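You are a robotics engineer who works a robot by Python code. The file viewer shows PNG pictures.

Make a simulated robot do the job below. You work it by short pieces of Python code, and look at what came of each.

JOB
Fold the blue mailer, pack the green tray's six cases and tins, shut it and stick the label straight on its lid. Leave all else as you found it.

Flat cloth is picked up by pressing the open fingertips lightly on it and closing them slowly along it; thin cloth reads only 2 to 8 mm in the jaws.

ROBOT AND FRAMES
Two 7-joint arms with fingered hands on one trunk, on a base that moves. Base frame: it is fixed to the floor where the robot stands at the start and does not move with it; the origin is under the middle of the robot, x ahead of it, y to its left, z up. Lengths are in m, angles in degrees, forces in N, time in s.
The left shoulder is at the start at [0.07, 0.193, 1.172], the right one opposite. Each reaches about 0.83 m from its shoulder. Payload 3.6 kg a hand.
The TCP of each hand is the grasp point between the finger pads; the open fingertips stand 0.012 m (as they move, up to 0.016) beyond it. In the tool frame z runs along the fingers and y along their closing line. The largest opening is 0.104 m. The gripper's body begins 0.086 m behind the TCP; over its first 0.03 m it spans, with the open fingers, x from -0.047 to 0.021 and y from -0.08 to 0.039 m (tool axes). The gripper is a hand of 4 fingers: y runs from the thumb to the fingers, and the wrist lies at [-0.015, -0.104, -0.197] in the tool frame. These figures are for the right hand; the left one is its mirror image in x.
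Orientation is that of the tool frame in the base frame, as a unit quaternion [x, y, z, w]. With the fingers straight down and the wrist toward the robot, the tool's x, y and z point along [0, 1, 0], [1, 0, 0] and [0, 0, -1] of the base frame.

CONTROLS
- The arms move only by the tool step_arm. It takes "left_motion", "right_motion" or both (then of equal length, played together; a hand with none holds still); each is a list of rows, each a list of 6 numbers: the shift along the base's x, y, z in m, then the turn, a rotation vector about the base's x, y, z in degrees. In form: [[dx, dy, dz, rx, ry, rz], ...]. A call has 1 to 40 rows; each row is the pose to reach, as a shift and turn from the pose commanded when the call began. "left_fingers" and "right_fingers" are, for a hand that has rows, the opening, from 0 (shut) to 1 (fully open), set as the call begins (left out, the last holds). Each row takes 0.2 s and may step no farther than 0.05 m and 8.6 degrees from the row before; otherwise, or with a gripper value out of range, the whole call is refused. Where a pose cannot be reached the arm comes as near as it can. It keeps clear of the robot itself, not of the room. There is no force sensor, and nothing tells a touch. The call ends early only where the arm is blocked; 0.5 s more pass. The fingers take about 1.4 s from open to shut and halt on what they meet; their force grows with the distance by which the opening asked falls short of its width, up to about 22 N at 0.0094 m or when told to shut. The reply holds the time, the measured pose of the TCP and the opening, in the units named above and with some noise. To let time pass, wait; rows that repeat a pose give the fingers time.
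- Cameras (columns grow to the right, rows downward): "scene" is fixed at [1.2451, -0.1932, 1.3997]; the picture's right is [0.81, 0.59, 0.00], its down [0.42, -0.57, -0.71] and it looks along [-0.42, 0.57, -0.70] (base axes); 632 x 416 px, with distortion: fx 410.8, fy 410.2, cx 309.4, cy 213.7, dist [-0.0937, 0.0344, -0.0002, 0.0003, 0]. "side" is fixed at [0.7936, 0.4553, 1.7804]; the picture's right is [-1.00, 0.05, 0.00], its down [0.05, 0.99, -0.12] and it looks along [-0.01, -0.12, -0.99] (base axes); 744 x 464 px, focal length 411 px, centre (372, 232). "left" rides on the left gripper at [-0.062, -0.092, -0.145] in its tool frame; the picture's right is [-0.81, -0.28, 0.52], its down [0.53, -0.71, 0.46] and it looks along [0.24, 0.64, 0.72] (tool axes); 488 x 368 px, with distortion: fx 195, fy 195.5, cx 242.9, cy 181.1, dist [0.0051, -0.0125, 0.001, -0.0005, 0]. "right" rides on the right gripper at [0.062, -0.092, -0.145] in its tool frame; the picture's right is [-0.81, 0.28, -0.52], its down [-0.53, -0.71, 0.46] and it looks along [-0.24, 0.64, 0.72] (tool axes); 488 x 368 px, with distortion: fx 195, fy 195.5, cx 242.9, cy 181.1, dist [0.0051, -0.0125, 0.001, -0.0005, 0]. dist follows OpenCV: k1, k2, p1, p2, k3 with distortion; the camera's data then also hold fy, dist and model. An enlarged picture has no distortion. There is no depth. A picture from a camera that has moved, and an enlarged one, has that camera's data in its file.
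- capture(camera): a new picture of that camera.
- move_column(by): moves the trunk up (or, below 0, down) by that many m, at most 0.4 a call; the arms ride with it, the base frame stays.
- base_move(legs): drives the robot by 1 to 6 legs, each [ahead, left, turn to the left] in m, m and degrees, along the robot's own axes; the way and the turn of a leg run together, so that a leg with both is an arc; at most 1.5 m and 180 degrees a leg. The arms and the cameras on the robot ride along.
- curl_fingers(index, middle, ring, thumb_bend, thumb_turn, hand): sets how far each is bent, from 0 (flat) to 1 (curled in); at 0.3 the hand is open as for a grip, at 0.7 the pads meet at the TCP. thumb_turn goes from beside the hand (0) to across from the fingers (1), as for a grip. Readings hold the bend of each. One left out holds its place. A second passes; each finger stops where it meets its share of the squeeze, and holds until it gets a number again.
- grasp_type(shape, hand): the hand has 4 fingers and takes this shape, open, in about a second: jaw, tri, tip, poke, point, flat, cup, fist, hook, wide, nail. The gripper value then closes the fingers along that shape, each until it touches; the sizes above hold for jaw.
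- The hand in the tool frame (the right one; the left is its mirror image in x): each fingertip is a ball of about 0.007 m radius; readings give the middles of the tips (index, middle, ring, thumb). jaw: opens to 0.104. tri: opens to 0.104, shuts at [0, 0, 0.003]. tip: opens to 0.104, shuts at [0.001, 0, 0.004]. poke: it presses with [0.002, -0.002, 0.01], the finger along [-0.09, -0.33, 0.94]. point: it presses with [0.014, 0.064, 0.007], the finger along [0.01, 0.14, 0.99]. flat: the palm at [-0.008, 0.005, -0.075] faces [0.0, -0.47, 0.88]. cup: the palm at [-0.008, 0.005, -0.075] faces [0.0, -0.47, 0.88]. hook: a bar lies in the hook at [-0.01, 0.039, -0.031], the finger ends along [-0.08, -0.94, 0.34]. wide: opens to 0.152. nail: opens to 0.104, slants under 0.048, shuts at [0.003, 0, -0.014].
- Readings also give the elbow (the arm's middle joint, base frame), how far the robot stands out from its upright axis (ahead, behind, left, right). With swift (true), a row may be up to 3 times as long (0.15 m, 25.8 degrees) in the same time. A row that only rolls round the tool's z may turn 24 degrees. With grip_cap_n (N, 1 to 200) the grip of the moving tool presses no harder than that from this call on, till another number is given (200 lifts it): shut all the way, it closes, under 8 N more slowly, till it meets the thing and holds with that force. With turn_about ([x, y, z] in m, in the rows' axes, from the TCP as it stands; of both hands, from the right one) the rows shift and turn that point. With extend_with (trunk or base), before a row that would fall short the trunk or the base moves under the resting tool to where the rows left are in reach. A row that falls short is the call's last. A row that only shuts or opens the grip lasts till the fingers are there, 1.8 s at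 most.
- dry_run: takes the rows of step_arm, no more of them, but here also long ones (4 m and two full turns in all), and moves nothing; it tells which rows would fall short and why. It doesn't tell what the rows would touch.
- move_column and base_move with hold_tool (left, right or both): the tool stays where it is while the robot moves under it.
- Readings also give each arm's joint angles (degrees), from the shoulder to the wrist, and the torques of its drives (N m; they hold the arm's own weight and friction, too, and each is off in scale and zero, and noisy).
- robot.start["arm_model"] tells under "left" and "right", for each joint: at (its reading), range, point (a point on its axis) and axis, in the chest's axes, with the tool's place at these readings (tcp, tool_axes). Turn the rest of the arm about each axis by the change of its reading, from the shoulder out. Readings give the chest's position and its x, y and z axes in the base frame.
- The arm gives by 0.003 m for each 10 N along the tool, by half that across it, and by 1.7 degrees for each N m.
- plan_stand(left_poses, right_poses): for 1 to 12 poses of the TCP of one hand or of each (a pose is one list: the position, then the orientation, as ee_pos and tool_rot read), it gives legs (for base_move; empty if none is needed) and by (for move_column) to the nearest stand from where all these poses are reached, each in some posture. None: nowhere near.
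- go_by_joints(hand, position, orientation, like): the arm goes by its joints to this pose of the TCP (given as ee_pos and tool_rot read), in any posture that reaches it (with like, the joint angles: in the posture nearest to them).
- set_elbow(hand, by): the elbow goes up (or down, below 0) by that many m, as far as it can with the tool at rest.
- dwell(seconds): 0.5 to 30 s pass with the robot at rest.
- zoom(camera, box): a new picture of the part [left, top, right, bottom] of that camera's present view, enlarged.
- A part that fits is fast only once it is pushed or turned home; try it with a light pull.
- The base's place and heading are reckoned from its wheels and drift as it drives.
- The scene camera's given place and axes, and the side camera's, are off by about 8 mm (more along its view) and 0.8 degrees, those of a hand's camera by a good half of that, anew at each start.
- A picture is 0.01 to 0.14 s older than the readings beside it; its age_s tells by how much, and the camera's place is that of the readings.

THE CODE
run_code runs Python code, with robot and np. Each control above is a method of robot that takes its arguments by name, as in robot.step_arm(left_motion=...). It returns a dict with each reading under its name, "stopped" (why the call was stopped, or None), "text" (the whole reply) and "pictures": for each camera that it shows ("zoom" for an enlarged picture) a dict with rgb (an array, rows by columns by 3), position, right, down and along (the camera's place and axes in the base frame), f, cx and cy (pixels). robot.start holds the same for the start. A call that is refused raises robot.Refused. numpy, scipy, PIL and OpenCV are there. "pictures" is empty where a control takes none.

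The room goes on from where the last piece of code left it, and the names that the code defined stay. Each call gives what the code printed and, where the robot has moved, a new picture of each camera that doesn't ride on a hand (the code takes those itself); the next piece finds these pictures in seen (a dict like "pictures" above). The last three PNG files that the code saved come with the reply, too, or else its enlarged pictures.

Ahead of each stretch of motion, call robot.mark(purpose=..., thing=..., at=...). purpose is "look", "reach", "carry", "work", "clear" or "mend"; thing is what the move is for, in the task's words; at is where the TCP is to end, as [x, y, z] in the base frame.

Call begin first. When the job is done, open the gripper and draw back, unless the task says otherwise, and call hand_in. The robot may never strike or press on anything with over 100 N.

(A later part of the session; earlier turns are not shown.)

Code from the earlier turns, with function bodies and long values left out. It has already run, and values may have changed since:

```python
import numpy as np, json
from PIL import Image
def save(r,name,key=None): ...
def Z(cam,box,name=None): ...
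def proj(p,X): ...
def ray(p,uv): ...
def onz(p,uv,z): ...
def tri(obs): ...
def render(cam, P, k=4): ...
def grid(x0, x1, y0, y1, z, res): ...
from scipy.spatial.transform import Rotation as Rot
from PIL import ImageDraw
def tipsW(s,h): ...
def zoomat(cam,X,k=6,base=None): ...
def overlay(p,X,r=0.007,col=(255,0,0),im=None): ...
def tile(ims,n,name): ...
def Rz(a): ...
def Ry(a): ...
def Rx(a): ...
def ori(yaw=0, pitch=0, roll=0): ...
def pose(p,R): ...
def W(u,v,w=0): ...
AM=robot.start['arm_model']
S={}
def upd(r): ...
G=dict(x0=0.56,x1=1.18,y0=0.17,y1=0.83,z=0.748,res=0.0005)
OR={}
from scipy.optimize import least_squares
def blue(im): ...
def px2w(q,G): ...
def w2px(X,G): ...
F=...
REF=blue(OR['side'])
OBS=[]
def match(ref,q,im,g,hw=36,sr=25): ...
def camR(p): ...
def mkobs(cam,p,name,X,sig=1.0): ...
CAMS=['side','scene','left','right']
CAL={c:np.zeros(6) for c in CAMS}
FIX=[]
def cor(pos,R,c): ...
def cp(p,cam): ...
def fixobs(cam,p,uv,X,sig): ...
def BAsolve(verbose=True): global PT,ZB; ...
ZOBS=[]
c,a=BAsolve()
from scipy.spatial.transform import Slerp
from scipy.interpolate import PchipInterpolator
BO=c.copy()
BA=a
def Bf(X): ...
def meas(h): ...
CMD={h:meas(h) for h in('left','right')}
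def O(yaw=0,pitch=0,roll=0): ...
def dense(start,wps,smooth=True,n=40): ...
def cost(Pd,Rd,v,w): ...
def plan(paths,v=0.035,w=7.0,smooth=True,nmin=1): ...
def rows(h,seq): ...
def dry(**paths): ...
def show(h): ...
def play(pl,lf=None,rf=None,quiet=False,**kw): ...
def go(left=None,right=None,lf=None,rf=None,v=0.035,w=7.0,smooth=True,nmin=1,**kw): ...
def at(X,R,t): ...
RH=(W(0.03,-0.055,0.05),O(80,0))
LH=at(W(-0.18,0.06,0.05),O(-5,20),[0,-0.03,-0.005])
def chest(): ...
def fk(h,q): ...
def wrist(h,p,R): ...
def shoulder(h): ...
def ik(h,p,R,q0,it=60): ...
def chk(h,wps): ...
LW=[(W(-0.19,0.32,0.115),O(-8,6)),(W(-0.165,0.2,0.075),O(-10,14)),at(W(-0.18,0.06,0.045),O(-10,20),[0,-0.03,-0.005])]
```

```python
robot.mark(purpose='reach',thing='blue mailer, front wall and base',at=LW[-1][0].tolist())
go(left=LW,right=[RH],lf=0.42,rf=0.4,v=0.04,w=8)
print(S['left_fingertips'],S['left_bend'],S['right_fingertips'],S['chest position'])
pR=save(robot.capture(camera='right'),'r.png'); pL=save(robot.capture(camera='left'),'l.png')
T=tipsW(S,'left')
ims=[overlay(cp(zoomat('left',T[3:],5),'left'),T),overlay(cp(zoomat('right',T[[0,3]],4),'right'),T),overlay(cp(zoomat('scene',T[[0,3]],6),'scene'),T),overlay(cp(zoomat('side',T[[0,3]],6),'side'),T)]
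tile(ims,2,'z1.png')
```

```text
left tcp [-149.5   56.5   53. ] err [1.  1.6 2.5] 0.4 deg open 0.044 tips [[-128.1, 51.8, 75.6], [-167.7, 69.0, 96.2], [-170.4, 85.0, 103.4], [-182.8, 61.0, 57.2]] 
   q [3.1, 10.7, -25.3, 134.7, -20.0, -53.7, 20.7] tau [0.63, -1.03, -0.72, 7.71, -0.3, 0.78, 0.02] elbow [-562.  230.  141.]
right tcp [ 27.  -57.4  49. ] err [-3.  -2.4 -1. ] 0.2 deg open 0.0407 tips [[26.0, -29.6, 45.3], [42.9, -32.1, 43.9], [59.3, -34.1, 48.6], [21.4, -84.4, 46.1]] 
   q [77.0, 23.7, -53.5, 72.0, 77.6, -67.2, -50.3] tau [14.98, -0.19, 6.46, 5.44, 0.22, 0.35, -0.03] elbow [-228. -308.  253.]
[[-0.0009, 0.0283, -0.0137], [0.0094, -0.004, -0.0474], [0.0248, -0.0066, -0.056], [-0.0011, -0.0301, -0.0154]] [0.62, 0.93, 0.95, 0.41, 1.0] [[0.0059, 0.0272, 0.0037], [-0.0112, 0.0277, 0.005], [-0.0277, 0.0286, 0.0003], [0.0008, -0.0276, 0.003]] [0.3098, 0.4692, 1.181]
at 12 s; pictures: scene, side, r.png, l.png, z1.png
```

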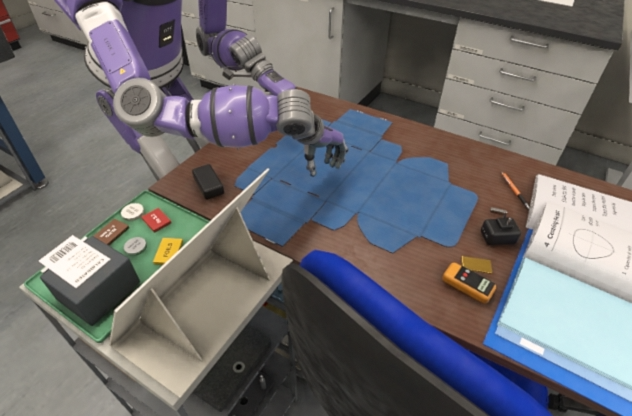

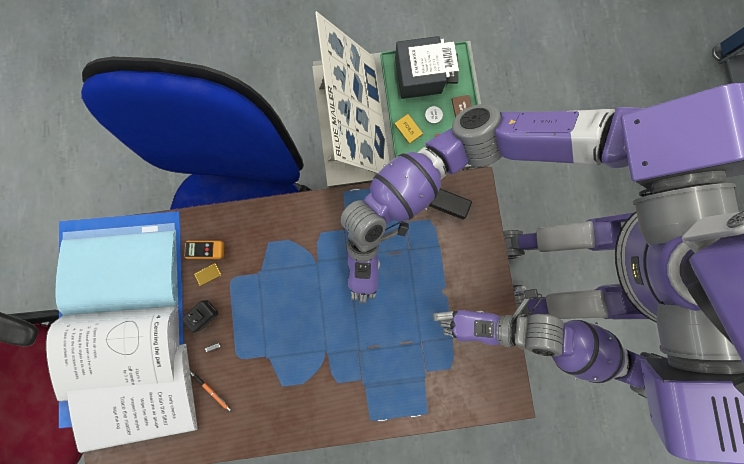

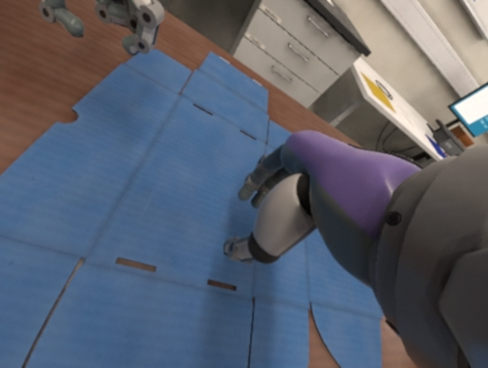

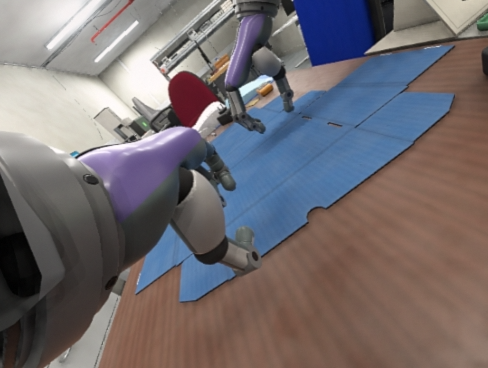

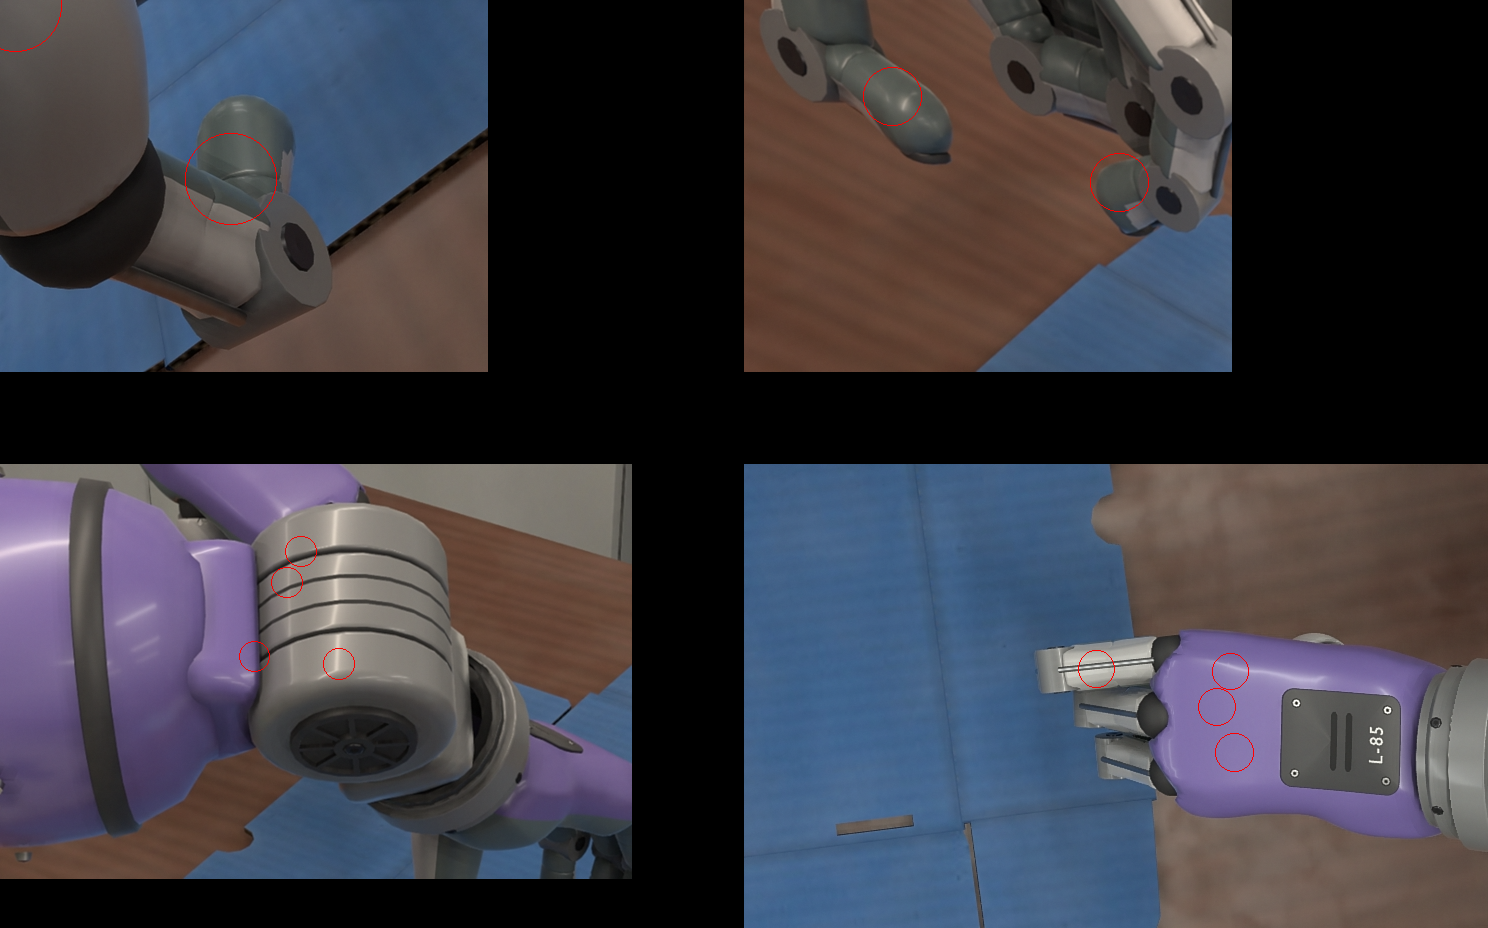

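```python
r=robot.capture(camera='right'); print(r.keys(), r['text'])
upd(robot.dwell(seconds=0.5)); show('left'); show('right'); print(S['left_fingertips'],S['left_bend'],S['time'])
def addviews(cams,names=None,k=3,thr=0.9,sr=14,Gz=None):
    G2=dict(G); G2['z']=ZB
    for cam in cams:
        p=robot.capture(camera=cam)['pictures'][cam]
        im=render(cam,grid(**G2),k); OR[cam]=im; b=blue(im); out=[]; pc=cp(p,cam)
        for n,q in F.items():
            if names and n not in names: continue
            uv=proj(pc,PT[n])[0]
            if not(5<uv[0]<p['rgb'].shape[1]-5 and 5<uv[1]<p['rgb'].shape[0]-5) or (PT[n]-pc['position'])@pc['along']<0.02: continue
            g=w2px(onz(p,uv,ZB),G2); m,s=match(REF,q,b,g,sr=sr)
            if m is not None and s>thr:
                X=px2w(m,G2); d=X-p['position']; sig=max(1,np.linalg.norm(d)/0.3)
                OBS.append(mkobs(cam,p,n,X,sig)); out.append((n,(m-g).round(1).tolist(),round(float(s),2)))
        print(cam,out)
addviews(['left','right'])
c,a=BAsolve()
Image.fromarray(OR['left']).save('z1.png');Image.fromarray(OR['right']).save('z2.png')
```

```text
dict_keys(['stopped', 'text', 'taken', 'pictures']) taken
left tcp [-149.5   56.5   53. ] err [1.  1.6 2.5] 0.2 deg open 0.044 tips [[-128.1, 51.8, 75.6], [-167.6, 69.1, 96.2], [-170.3, 85.2, 103.4], [-182.8, 61.1, 57.2]] 
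   q [3.1, 10.7, -25.2, 134.8, -19.7, -53.7, 20.6] tau [1.3, -0.02, -0.18, 7.47, -0.17, 0.87, 0.04] elbow [-562.  230.  141.]
right tcp [ 26.2 -56.2  49.8] err [-3.8 -1.2 -0.2] 0.3 deg open 0.0407 tips [[25.1, -28.4, 46.0], [42.1, -30.9, 44.7], [58.5, -32.9, 49.4], [20.6, -83.3, 47.0]] 
   q [77.1, 23.6, -53.6, 72.1, 77.3, -67.3, -50.1] tau [14.44, 1.58, 6.69, 5.47, 0.23, 0.37, 0.02] elbow [-227. -308.  253.]
[[-0.0009, 0.0283, -0.0137], [0.0094, -0.004, -0.0474], [0.0248, -0.0066, -0.056], [-0.0011, -0.0301, -0.0154]] [0.62, 0.93, 0.95, 0.41, 1.0] 12.8
left [('lidFR', [1.6, -1.9], 0.98), ('earBR', [1.3, -4.8], 0.99), ('earBR2', [0.7, -3.2], 0.96), ('inL2', [0.5, -8.7], 0.99), ('inR1', [-0.4, -3.6], 0.99), ('inR2', [-0.7, -4.7], 1.0), ('slot3', [1.1, -2.6], 0.94), ('slot4', [1.3, -5.4], 0.98), ('earFL', [1.3, -7.2], 1.0), ('earFR', [1.1, -5.4], 1.0), ('outL', [1.3, -6.7], 0.97), ('outR', [0.5, -4.4], 0.97), ('earFR2', [1.4, -4.7], 0.95)]
right [('lidBR', [-10.7, 6.9], 0.99), ('earBL2', [-7.1, 6.5], 0.96), ('inL1', [-7.4, 6.1], 0.99), ('inL2', [-6.1, 4.7], 0.99), ('slot1', [-8.5, 5.1], 0.96), ('slot2', [-7.5, 5.2], 0.97), ('slot3', [-9.3, 6.4], 0.98), ('slot4', [-9.0, 5.3], 0.97), ('earFL', [-6.6, 3.0], 0.96), ('outL', [-5.4, 4.5], 0.99), ('earFL2', [-6.0, 4.6], 0.99)]
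side [-5.6  2.4  1.6] [-0.48 -0.51  0.  ]
scene [5.9 5.6 5.8] [ 0.15  0.04 -0.07]
left [ 2.4  2.3 -7.8] [-0.29 -0.09  0.2 ]
right [-0.6  0.7 -3.4] [ 0.11 -0.48  0.02]
z 0.7399808862775259 0.0023945279117716226 sd xy [0.0005 0.0006] rms 0.19892885944929775 mm
centre [0.7801 0.5117 0.74  ] angle 4.138006940862065
at 13 s; pictures: scene, side, z1.png, z2.png
```

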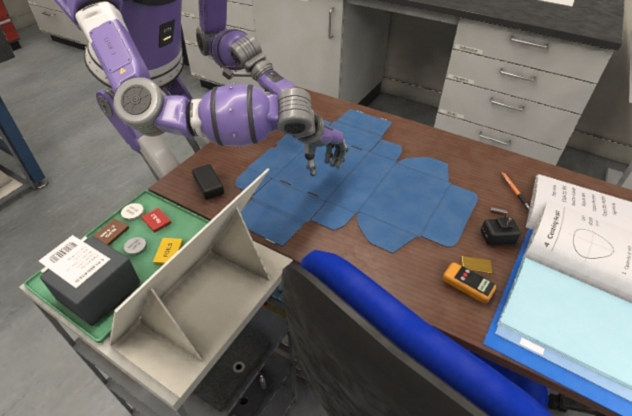

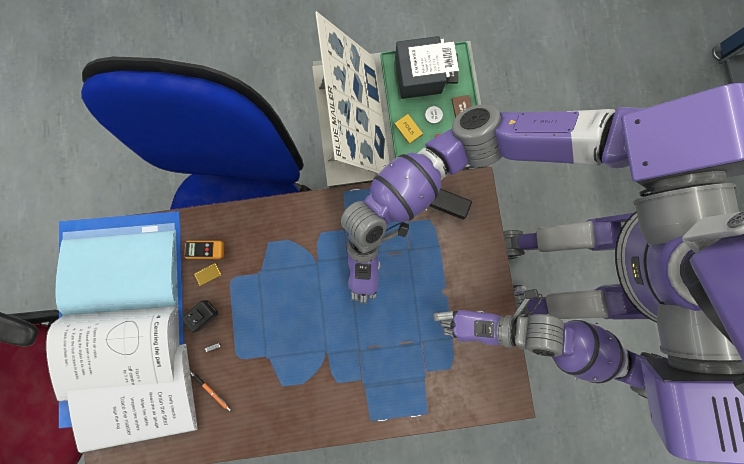

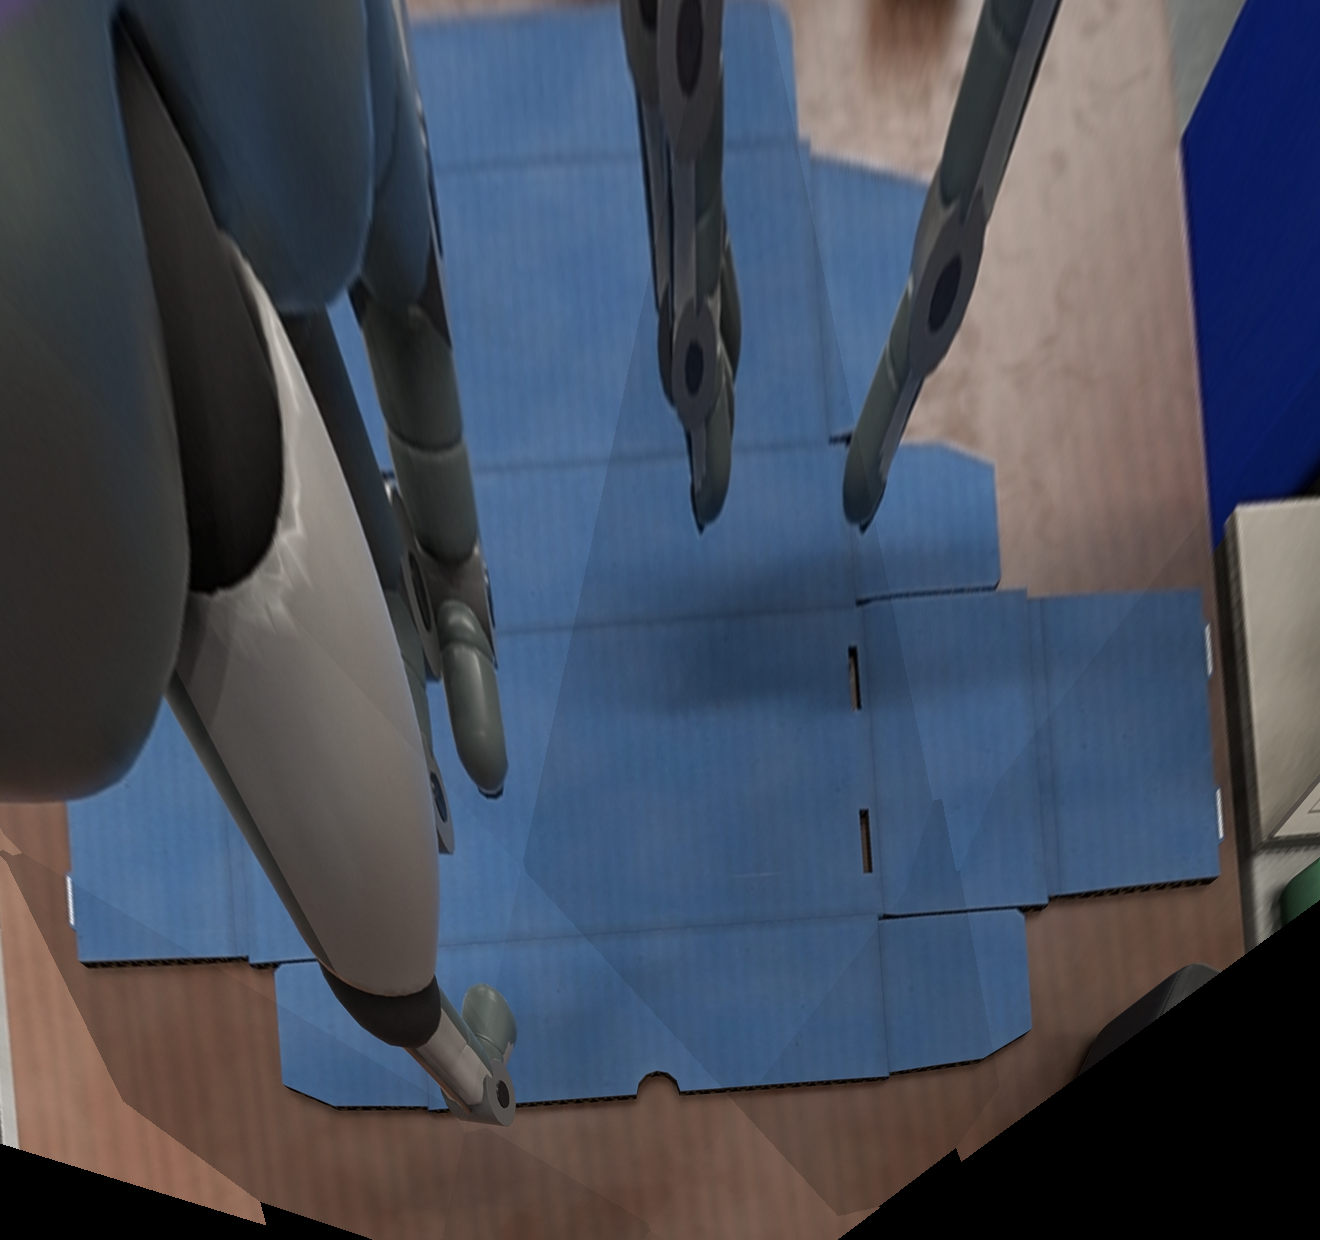

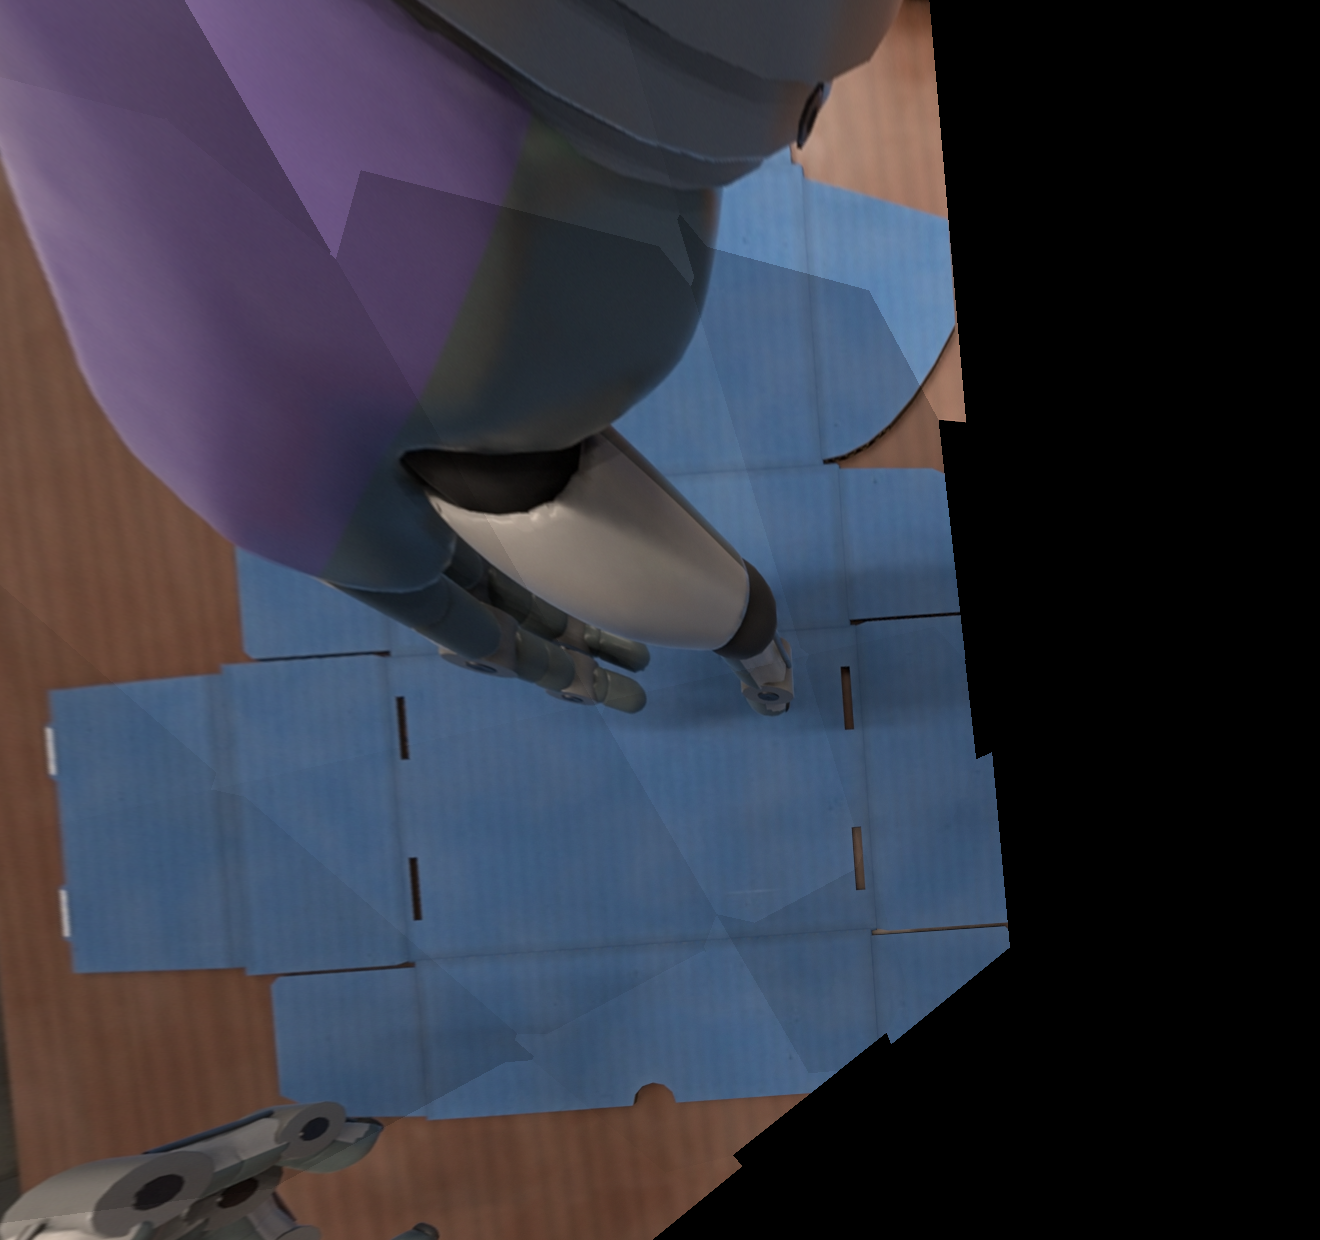

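```python
BO=c.copy(); BA=a
def renderc(cam,P,k=4):
    # as render, with the corrected camera
    p=robot.capture(camera=cam)['pictures'][cam]; pc=cp(p,cam)
    P2=(P-pc['position'])@camR(pc)@camR(p).T+p['position']
    return render(cam,P2,k)
def plane(o,ex,ey,xr,yr,res):
    X,Y=np.meshgrid(np.arange(xr[0],xr[1],res),np.arange(yr[0],yr[1],res))
    return o+X[...,None]*ex+Y[...,None]*ey
def gridded(im,xr,yr,res,step=0.01,sx=1,sy=1):
    im=Image.fromarray(im); d=ImageDraw.Draw(im,'RGBA')
    for x in np.arange(np.ceil(xr[0]/step)*step,xr[1],step):
        i=(x-xr[0])/res; d.line([i,0,i,im.size[1]],fill=(255,255,0,70)); d.text((i+2,0),'%d'%round(sx*x*1000),fill=(255,255,0,255))
    for y in np.arange(np.ceil(yr[0]/step)*step,yr[1],step):
        j=(y-yr[0])/res; d.line([0,j,im.size[0],j],fill=(255,255,0,70)); d.text((0,j+1),'%d'%round(sy*y*1000),fill=(255,255,0,255))
    return im
p,R=meas('left'); xr=(-0.07,0.06); yr=(-0.06,0.02)
ims=[gridded(renderc(cam,plane(p-0.001*R[:,0],R[:,1],R[:,2],xr,yr,0.0001),6),xr,yr,0.0001) for cam in('right','left')]
ims[0].save('z1.png'); ims[1].save('z2.png')
print(R.T@(cp(pR,'right')['position']-p))
```

```text
[-0.1766  0.1707 -0.0918]
at 13 s; pictures: z1.png, z2.png
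```

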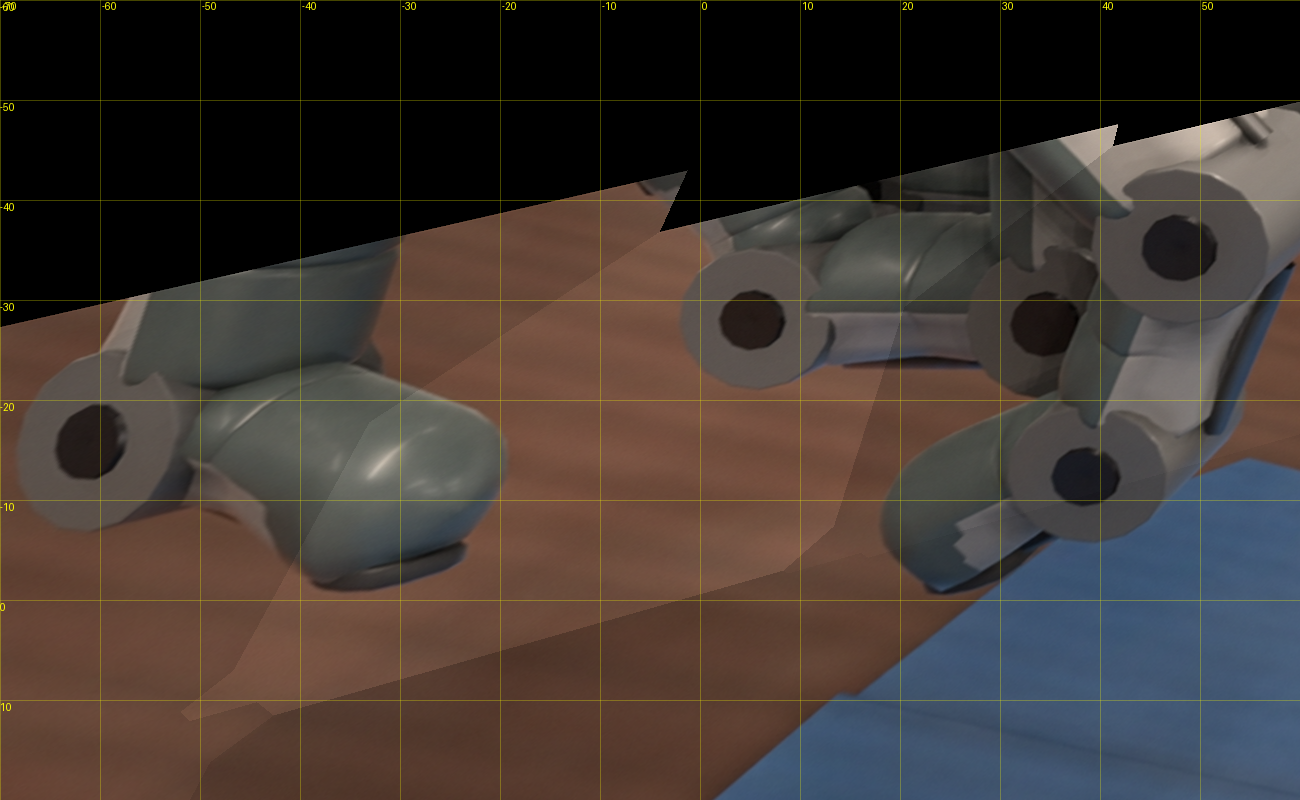

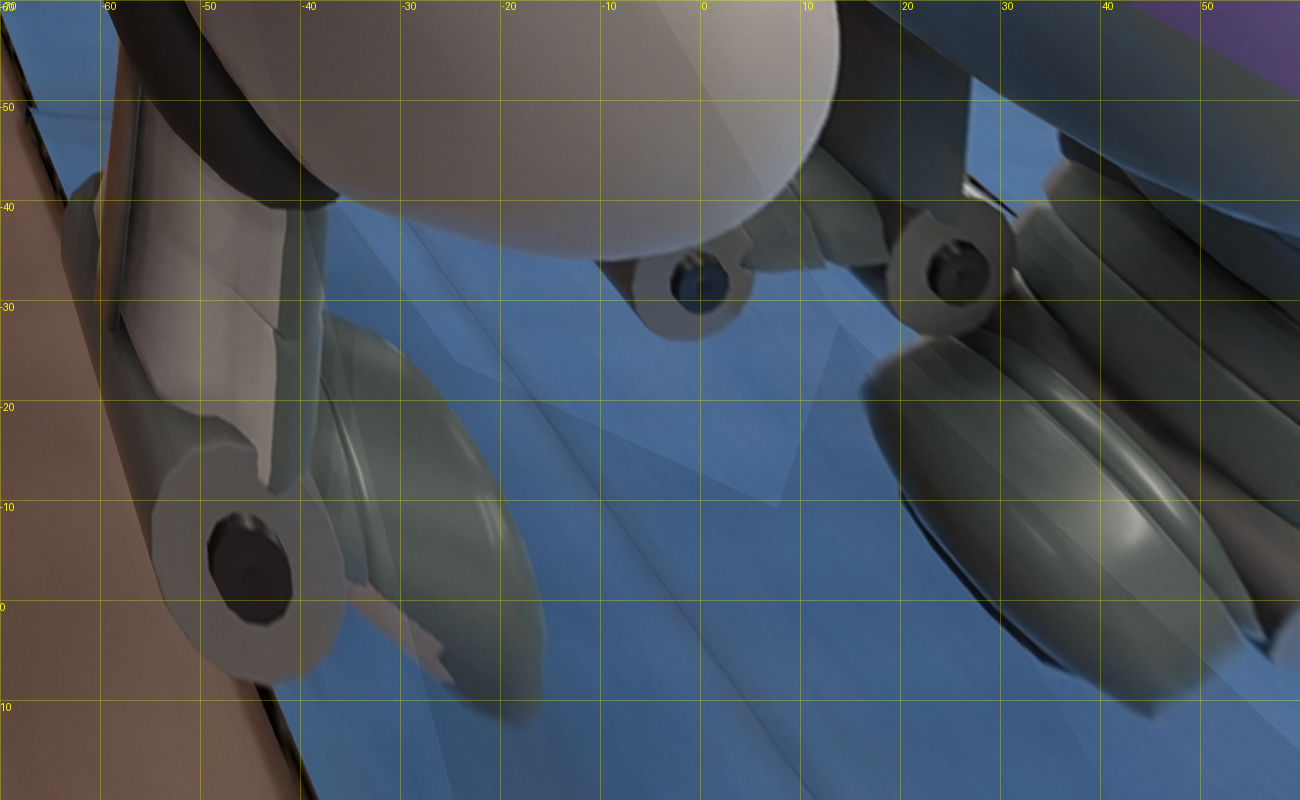

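```python
NT=np.array([-0.001,-0.024,-0.005])
def bias(h): return meas(h)[0]-CMD[h][0]
BI={h:bias(h) for h in CMD}
def cb(h,pr): return (pr[0]-BI[h],pr[1])
go(left=[cb('left',at(W(-0.168,0.06,0.006),O(-5,10),NT))],right=[cb('right',(W(0.03,-0.055,0.0155),O(80,0)))],v=0.02)
print(S['left_fingertips'],S['right_fingertips'])
def look(specs,name='z1.png',n=2,tips=False):
    ims=[]
    for cam,X,k in specs:
        p=cp(zoomat(cam,X,k),cam); im=Image.fromarray(p['rgb'])
        if tips: im=overlay(p,np.vstack([tipsW(S,'left'),tipsW(S,'right')]),im=im)
        ims.append(im.resize((744,int(744*im.size[1]/im.size[0])),Image.BICUBIC))
    tile(ims,n,name)
TL_=tipsW(S,'left'); TR_=tipsW(S,'right')
look([('right',TL_[3],6),('left',TL_[3],4),('left',TR_[[1,3]],6),('scene',TR_[[1,3]],6)],tips=True)
```

```text
left tcp [-145.1   57.3    5.1] err [-0.6  0.1  2.3] 0.2 deg open 0.044 tips [[-119.8, 54.3, 23.6], [-156.5, 67.9, 51.0], [-159.2, 83.6, 59.0], [-177.4, 59.1, 15.0]] 
   q [9.6, 11.0, -28.3, 127.0, -20.5, -63.4, 28.3] tau [1.97, -0.87, 0.0, 7.55, -0.4, 0.77, 0.02] elbow [-523.  233.  132.]
right tcp [ 30.9 -55.6  15.1] err [-2.9 -1.8 -0.6] 0.4 deg open 0.0407 tips [[30.0, -27.8, 11.3], [46.9, -30.3, 10.0], [63.3, -32.4, 14.7], [25.2, -82.6, 12.2]] 
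   q [75.4, 21.4, -54.0, 66.7, 77.1, -64.3, -54.6] tau [14.42, 0.29, 5.96, 5.25, 0.2, 0.27, -0.01] elbow [-224. -295.  241.]
[[-0.0009, 0.0283, -0.0137], [0.0094, -0.004, -0.0474], [0.0248, -0.0066, -0.056], [-0.0011, -0.0301, -0.0154]] [[0.0059, 0.0272, 0.0037], [-0.0112, 0.0277, 0.005], [-0.0277, 0.0286, 0.0003], [0.0008, -0.0276, 0.003]]
at 14 s; pictures: scene, side, z1.png
```

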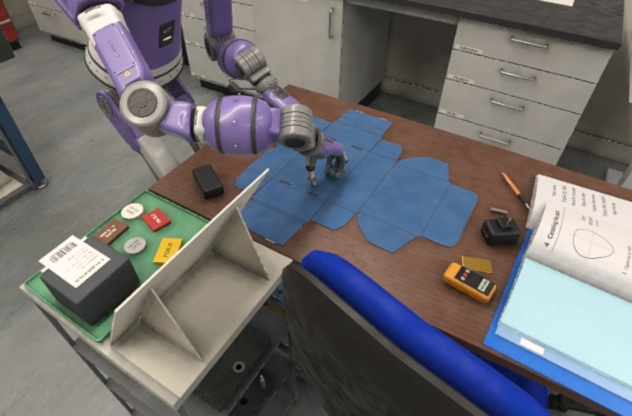

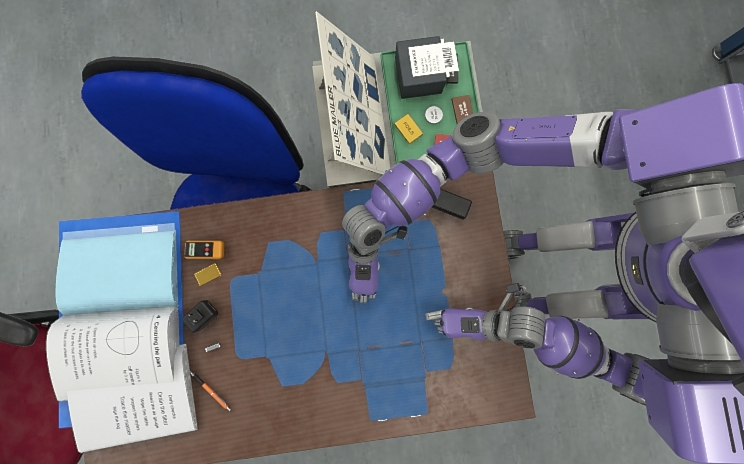

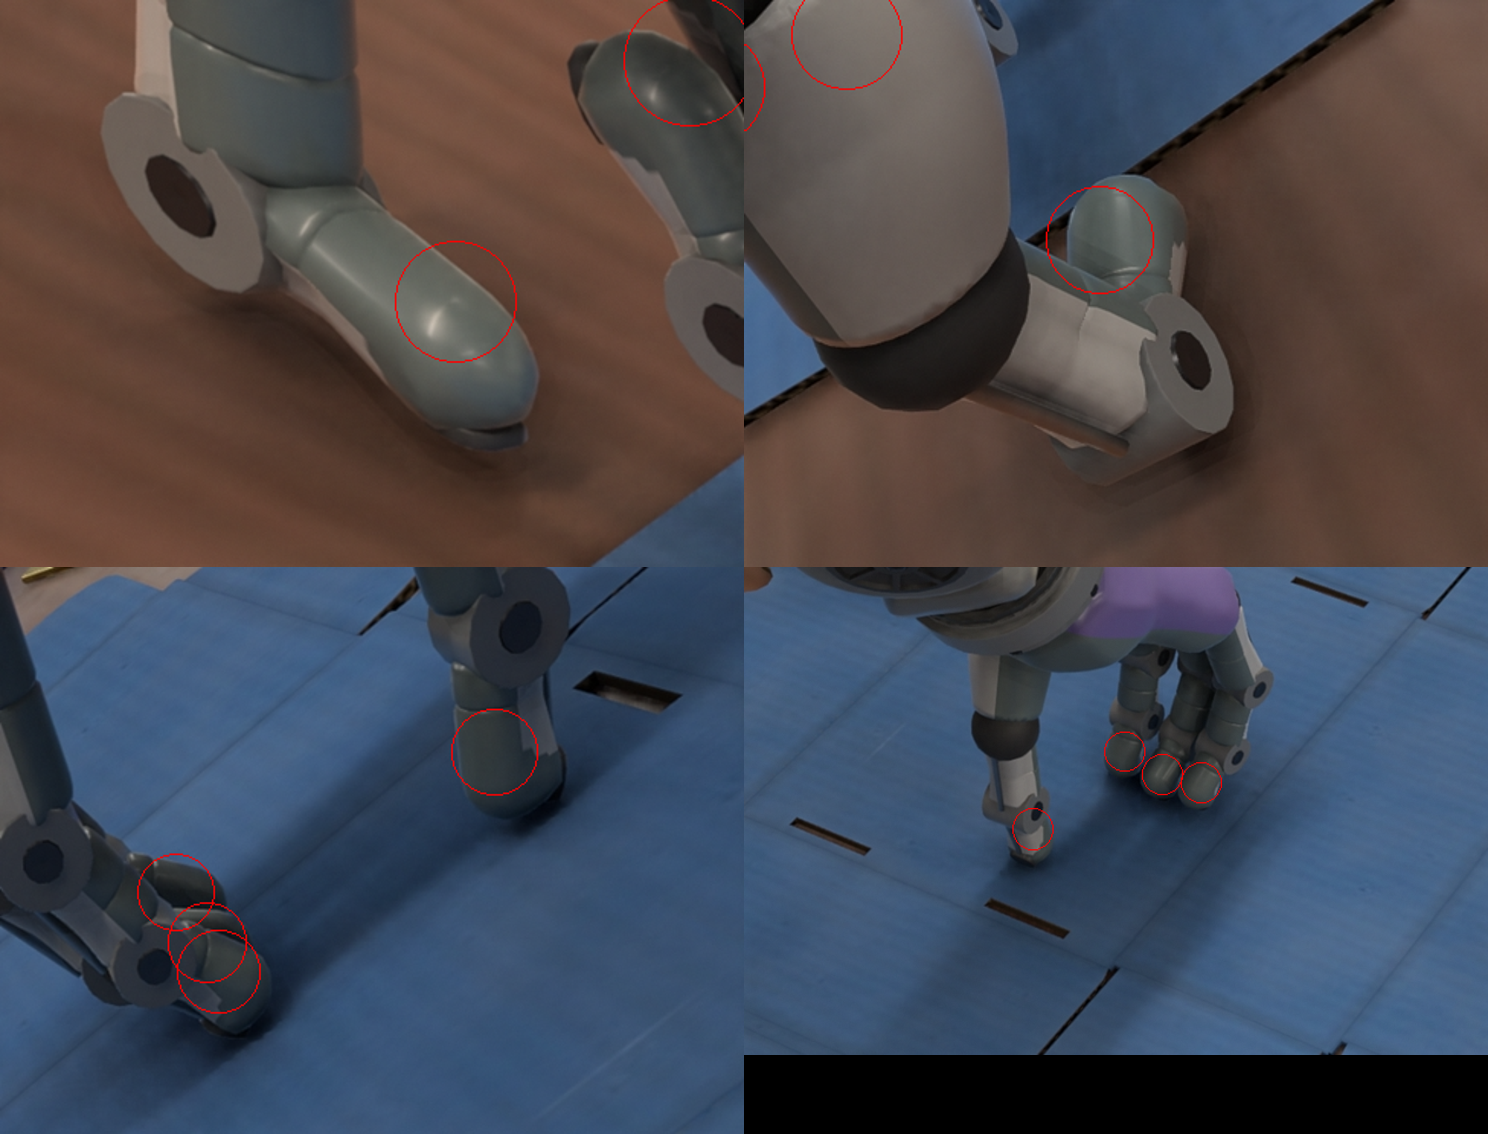

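```python
def rel(h,du=0,dv=0,dw=0): return (CMD[h][0]+Rz(BA)@np.array([du,dv,dw]),CMD[h][1])
ref={h:np.array(S[h+'_fingertips']) for h in CMD}; act={'left','right'}
robot.mark(purpose='reach',thing='blue mailer, base and front wall edge',at=rel('left',0,0,-0.008)[0].tolist())
for i in range(6):
    go(**{h:[rel(h,0,0,-0.0015)] for h in act},quiet=True)
    for h in list(act):
        d=np.array(S[h+'_fingertips'])-ref[h]
        print(i,h,(Bf(meas(h)[0])*1000).round(1),(bias(h)*1000).round(1),(d*1000).round(1).tolist(),S[h+'_joint torques'])
        if np.abs(d).max()>0.0005 or bias(h)[2]-BI[h][2]>0.0013: act.discard(h)
    if not act: break
TL_=tipsW(S,'left'); TR_=tipsW(S,'right')
look([('right',TL_[3],6),('left',TL_[3],4),('left',TR_[[1,3]],6),('scene',TR_[[1,3]],6)],tips=True)
```

```text
0 left [-145.5   56.4    2.3] [-0.9 -0.8  1. ] [[0.0, 0.0, 0.0], [0.0, 0.0, 0.0], [0.0, 0.0, 0.0], [0.0, 0.0, 0.0]] [1.85, -0.96, 0.08, 7.06, -0.43, 0.77, 0.1]
0 right [ 30.9 -55.4  15.1] [-2.8 -1.8  0.9] [[0.0, 0.0, 0.0], [0.0, 0.0, 0.0], [0.0, 0.0, 0.0], [-0.7, -1.7, -0.2]] [14.59, 0.96, 6.09, 5.11, 0.19, 0.31, -0.01]
1 left [-143.7   58.3    0.1] [0.7 1.2 0.3] [[0.0, 0.0, 0.0], [0.0, 0.0, 0.0], [0.0, 0.0, 0.0], [0.0, 0.0, 0.0]] [2.01, -0.02, 0.3, 7.23, -0.42, 0.78, 0.08]
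2 left [-144.3   57.5   -2.1] [ 0.2  0.3 -0.4] [[0.0, 0.0, 0.0], [0.0, 0.0, 0.0], [0.0, 0.0, 0.0], [0.0, 0.0, 0.0]] [2.09, -0.36, 0.18, 7.34, -0.38, 0.58, 0.04]
3 left [-143.9   57.6   -2.3] [0.6 0.5 0.9] [[0.0, 0.0, 0.0], [0.0, 0.0, 0.0], [0.0, 0.0, 0.0], [-0.1, 1.6, 0.7]] [2.07, -0.36, 0.44, 5.83, -0.21, 0.31, -0.03]
at 16 s; pictures: scene, side, z1.png
```

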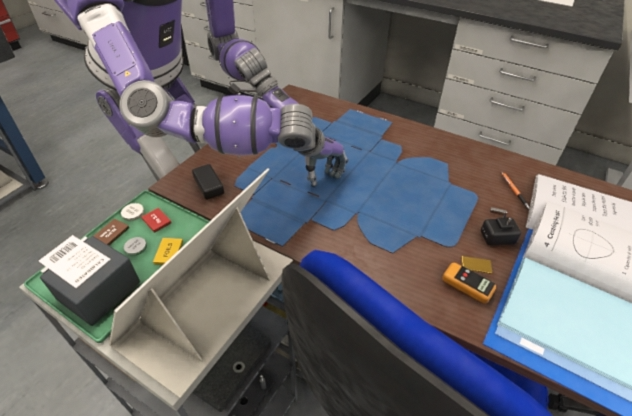

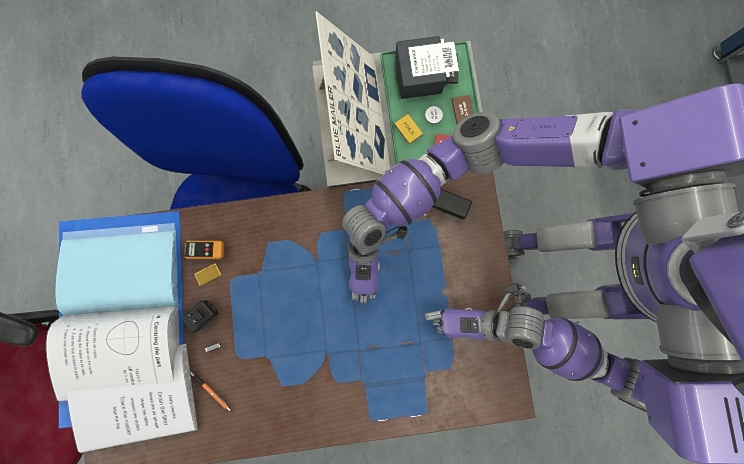

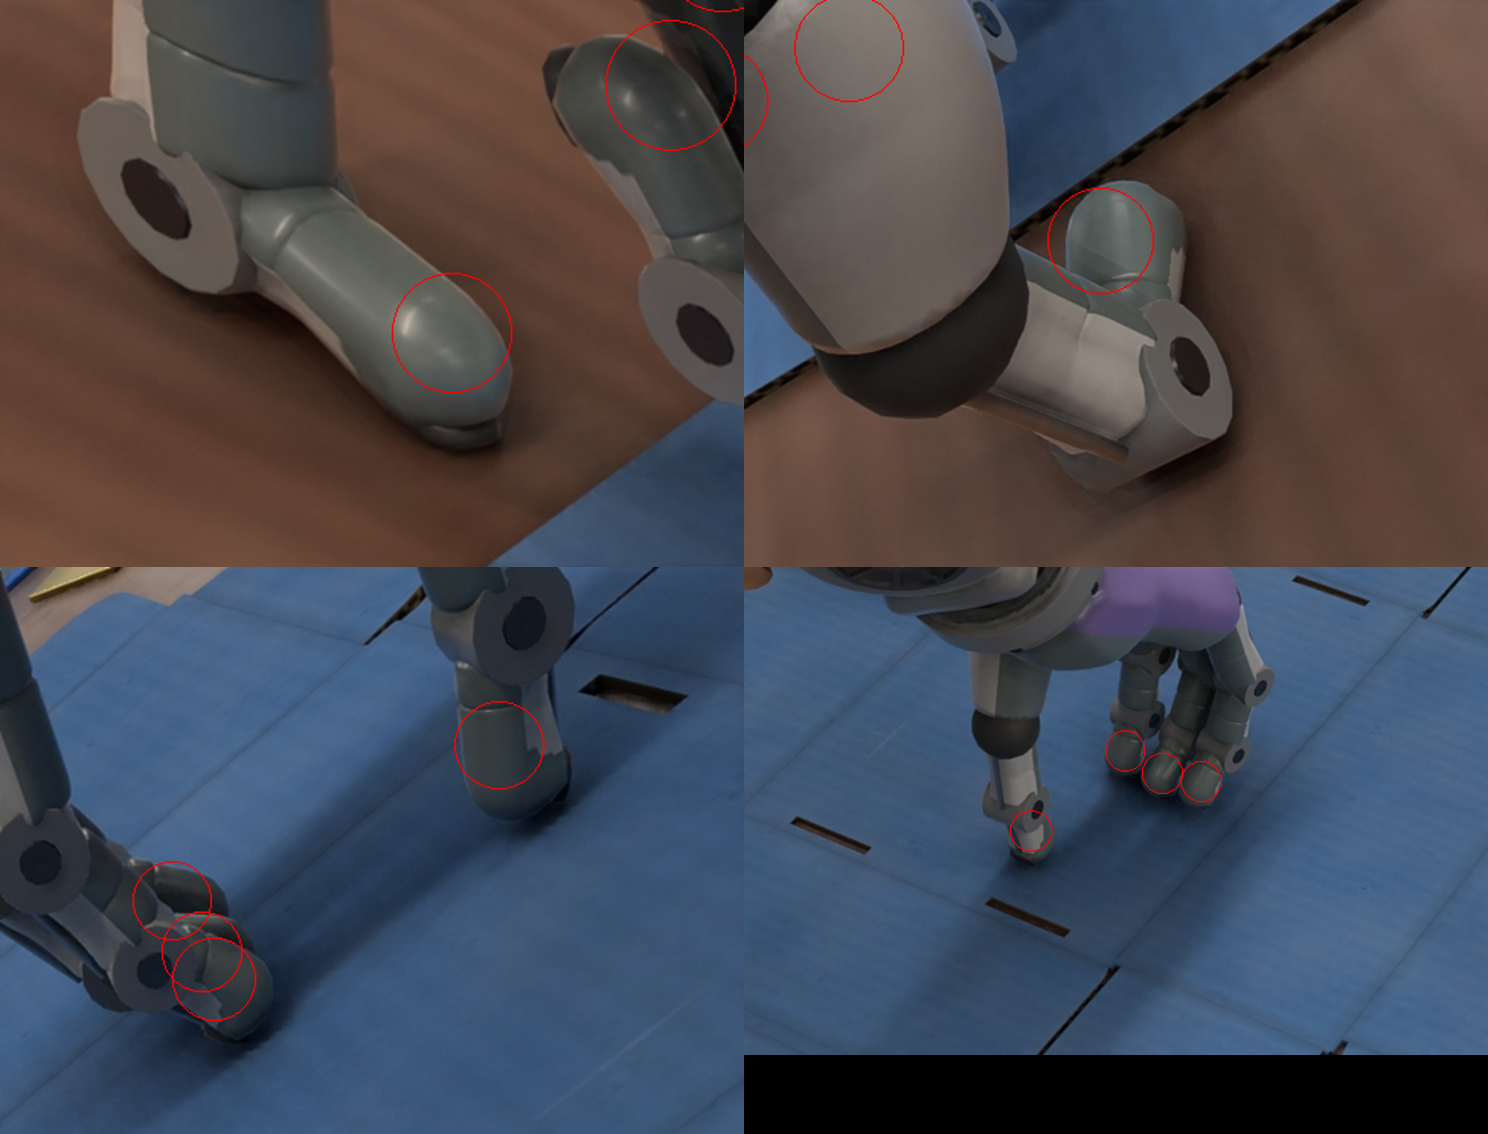

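```python
robot.mark(purpose='work',thing='blue mailer, front wall',at=rel('left',0.016,0,0)[0].tolist())
go(right=[rel('right',0,0,-0.003)]); print(S['right_fingertips'])
go(left=[rel('left',0.015,0,0.0)],v=0.005); print(S['left_fingertips'])
TL_=tipsW(S,'left'); TR_=tipsW(S,'right')
look([('right',TL_[3],6),('left',TL_[3],4),('left',TR_[[1,3]],6),('scene',TR_[[1,3]],6)])
```

```text
right tcp [ 31.2 -53.8  15.1] err [-2.6  0.   3.9] 0.5 deg open 0.0412 tips [[30.3, -26.0, 11.2], [47.4, -28.9, 10.7], [63.6, -30.6, 14.7], [25.9, -82.6, 12.5]] 
   q [75.4, 21.3, -54.0, 66.7, 76.9, -64.3, -54.5] tau [12.63, 0.36, 4.88, 4.45, -0.04, 0.25, -0.13] elbow [-227. -297.  241.]
[[0.0059, 0.0272, 0.0037], [-0.0114, 0.0274, 0.0043], [-0.0277, 0.0286, 0.0003], [0.0001, -0.0293, 0.0028]]
left tcp [-130.    58.5   -1.6] err [-0.4  1.3  1.6] 0.0 deg open 0.0443 tips [[-104.6, 55.4, 16.8], [-141.2, 69.0, 44.4], [-143.9, 84.7, 52.4], [-163.5, 61.8, 7.9]] 
   q [13.2, 12.5, -29.0, 124.3, -18.8, -63.7, 30.2] tau [3.24, -0.5, 0.67, 6.0, -0.56, 1.12, 0.14] elbow [-505.  236.  127.]
[[-0.0009, 0.0283, -0.0137], [0.0094, -0.004, -0.0474], [0.0248, -0.0066, -0.056], [0.0003, -0.0315, -0.0152]]
at 18 s; pictures: scene, side, z1.png
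```

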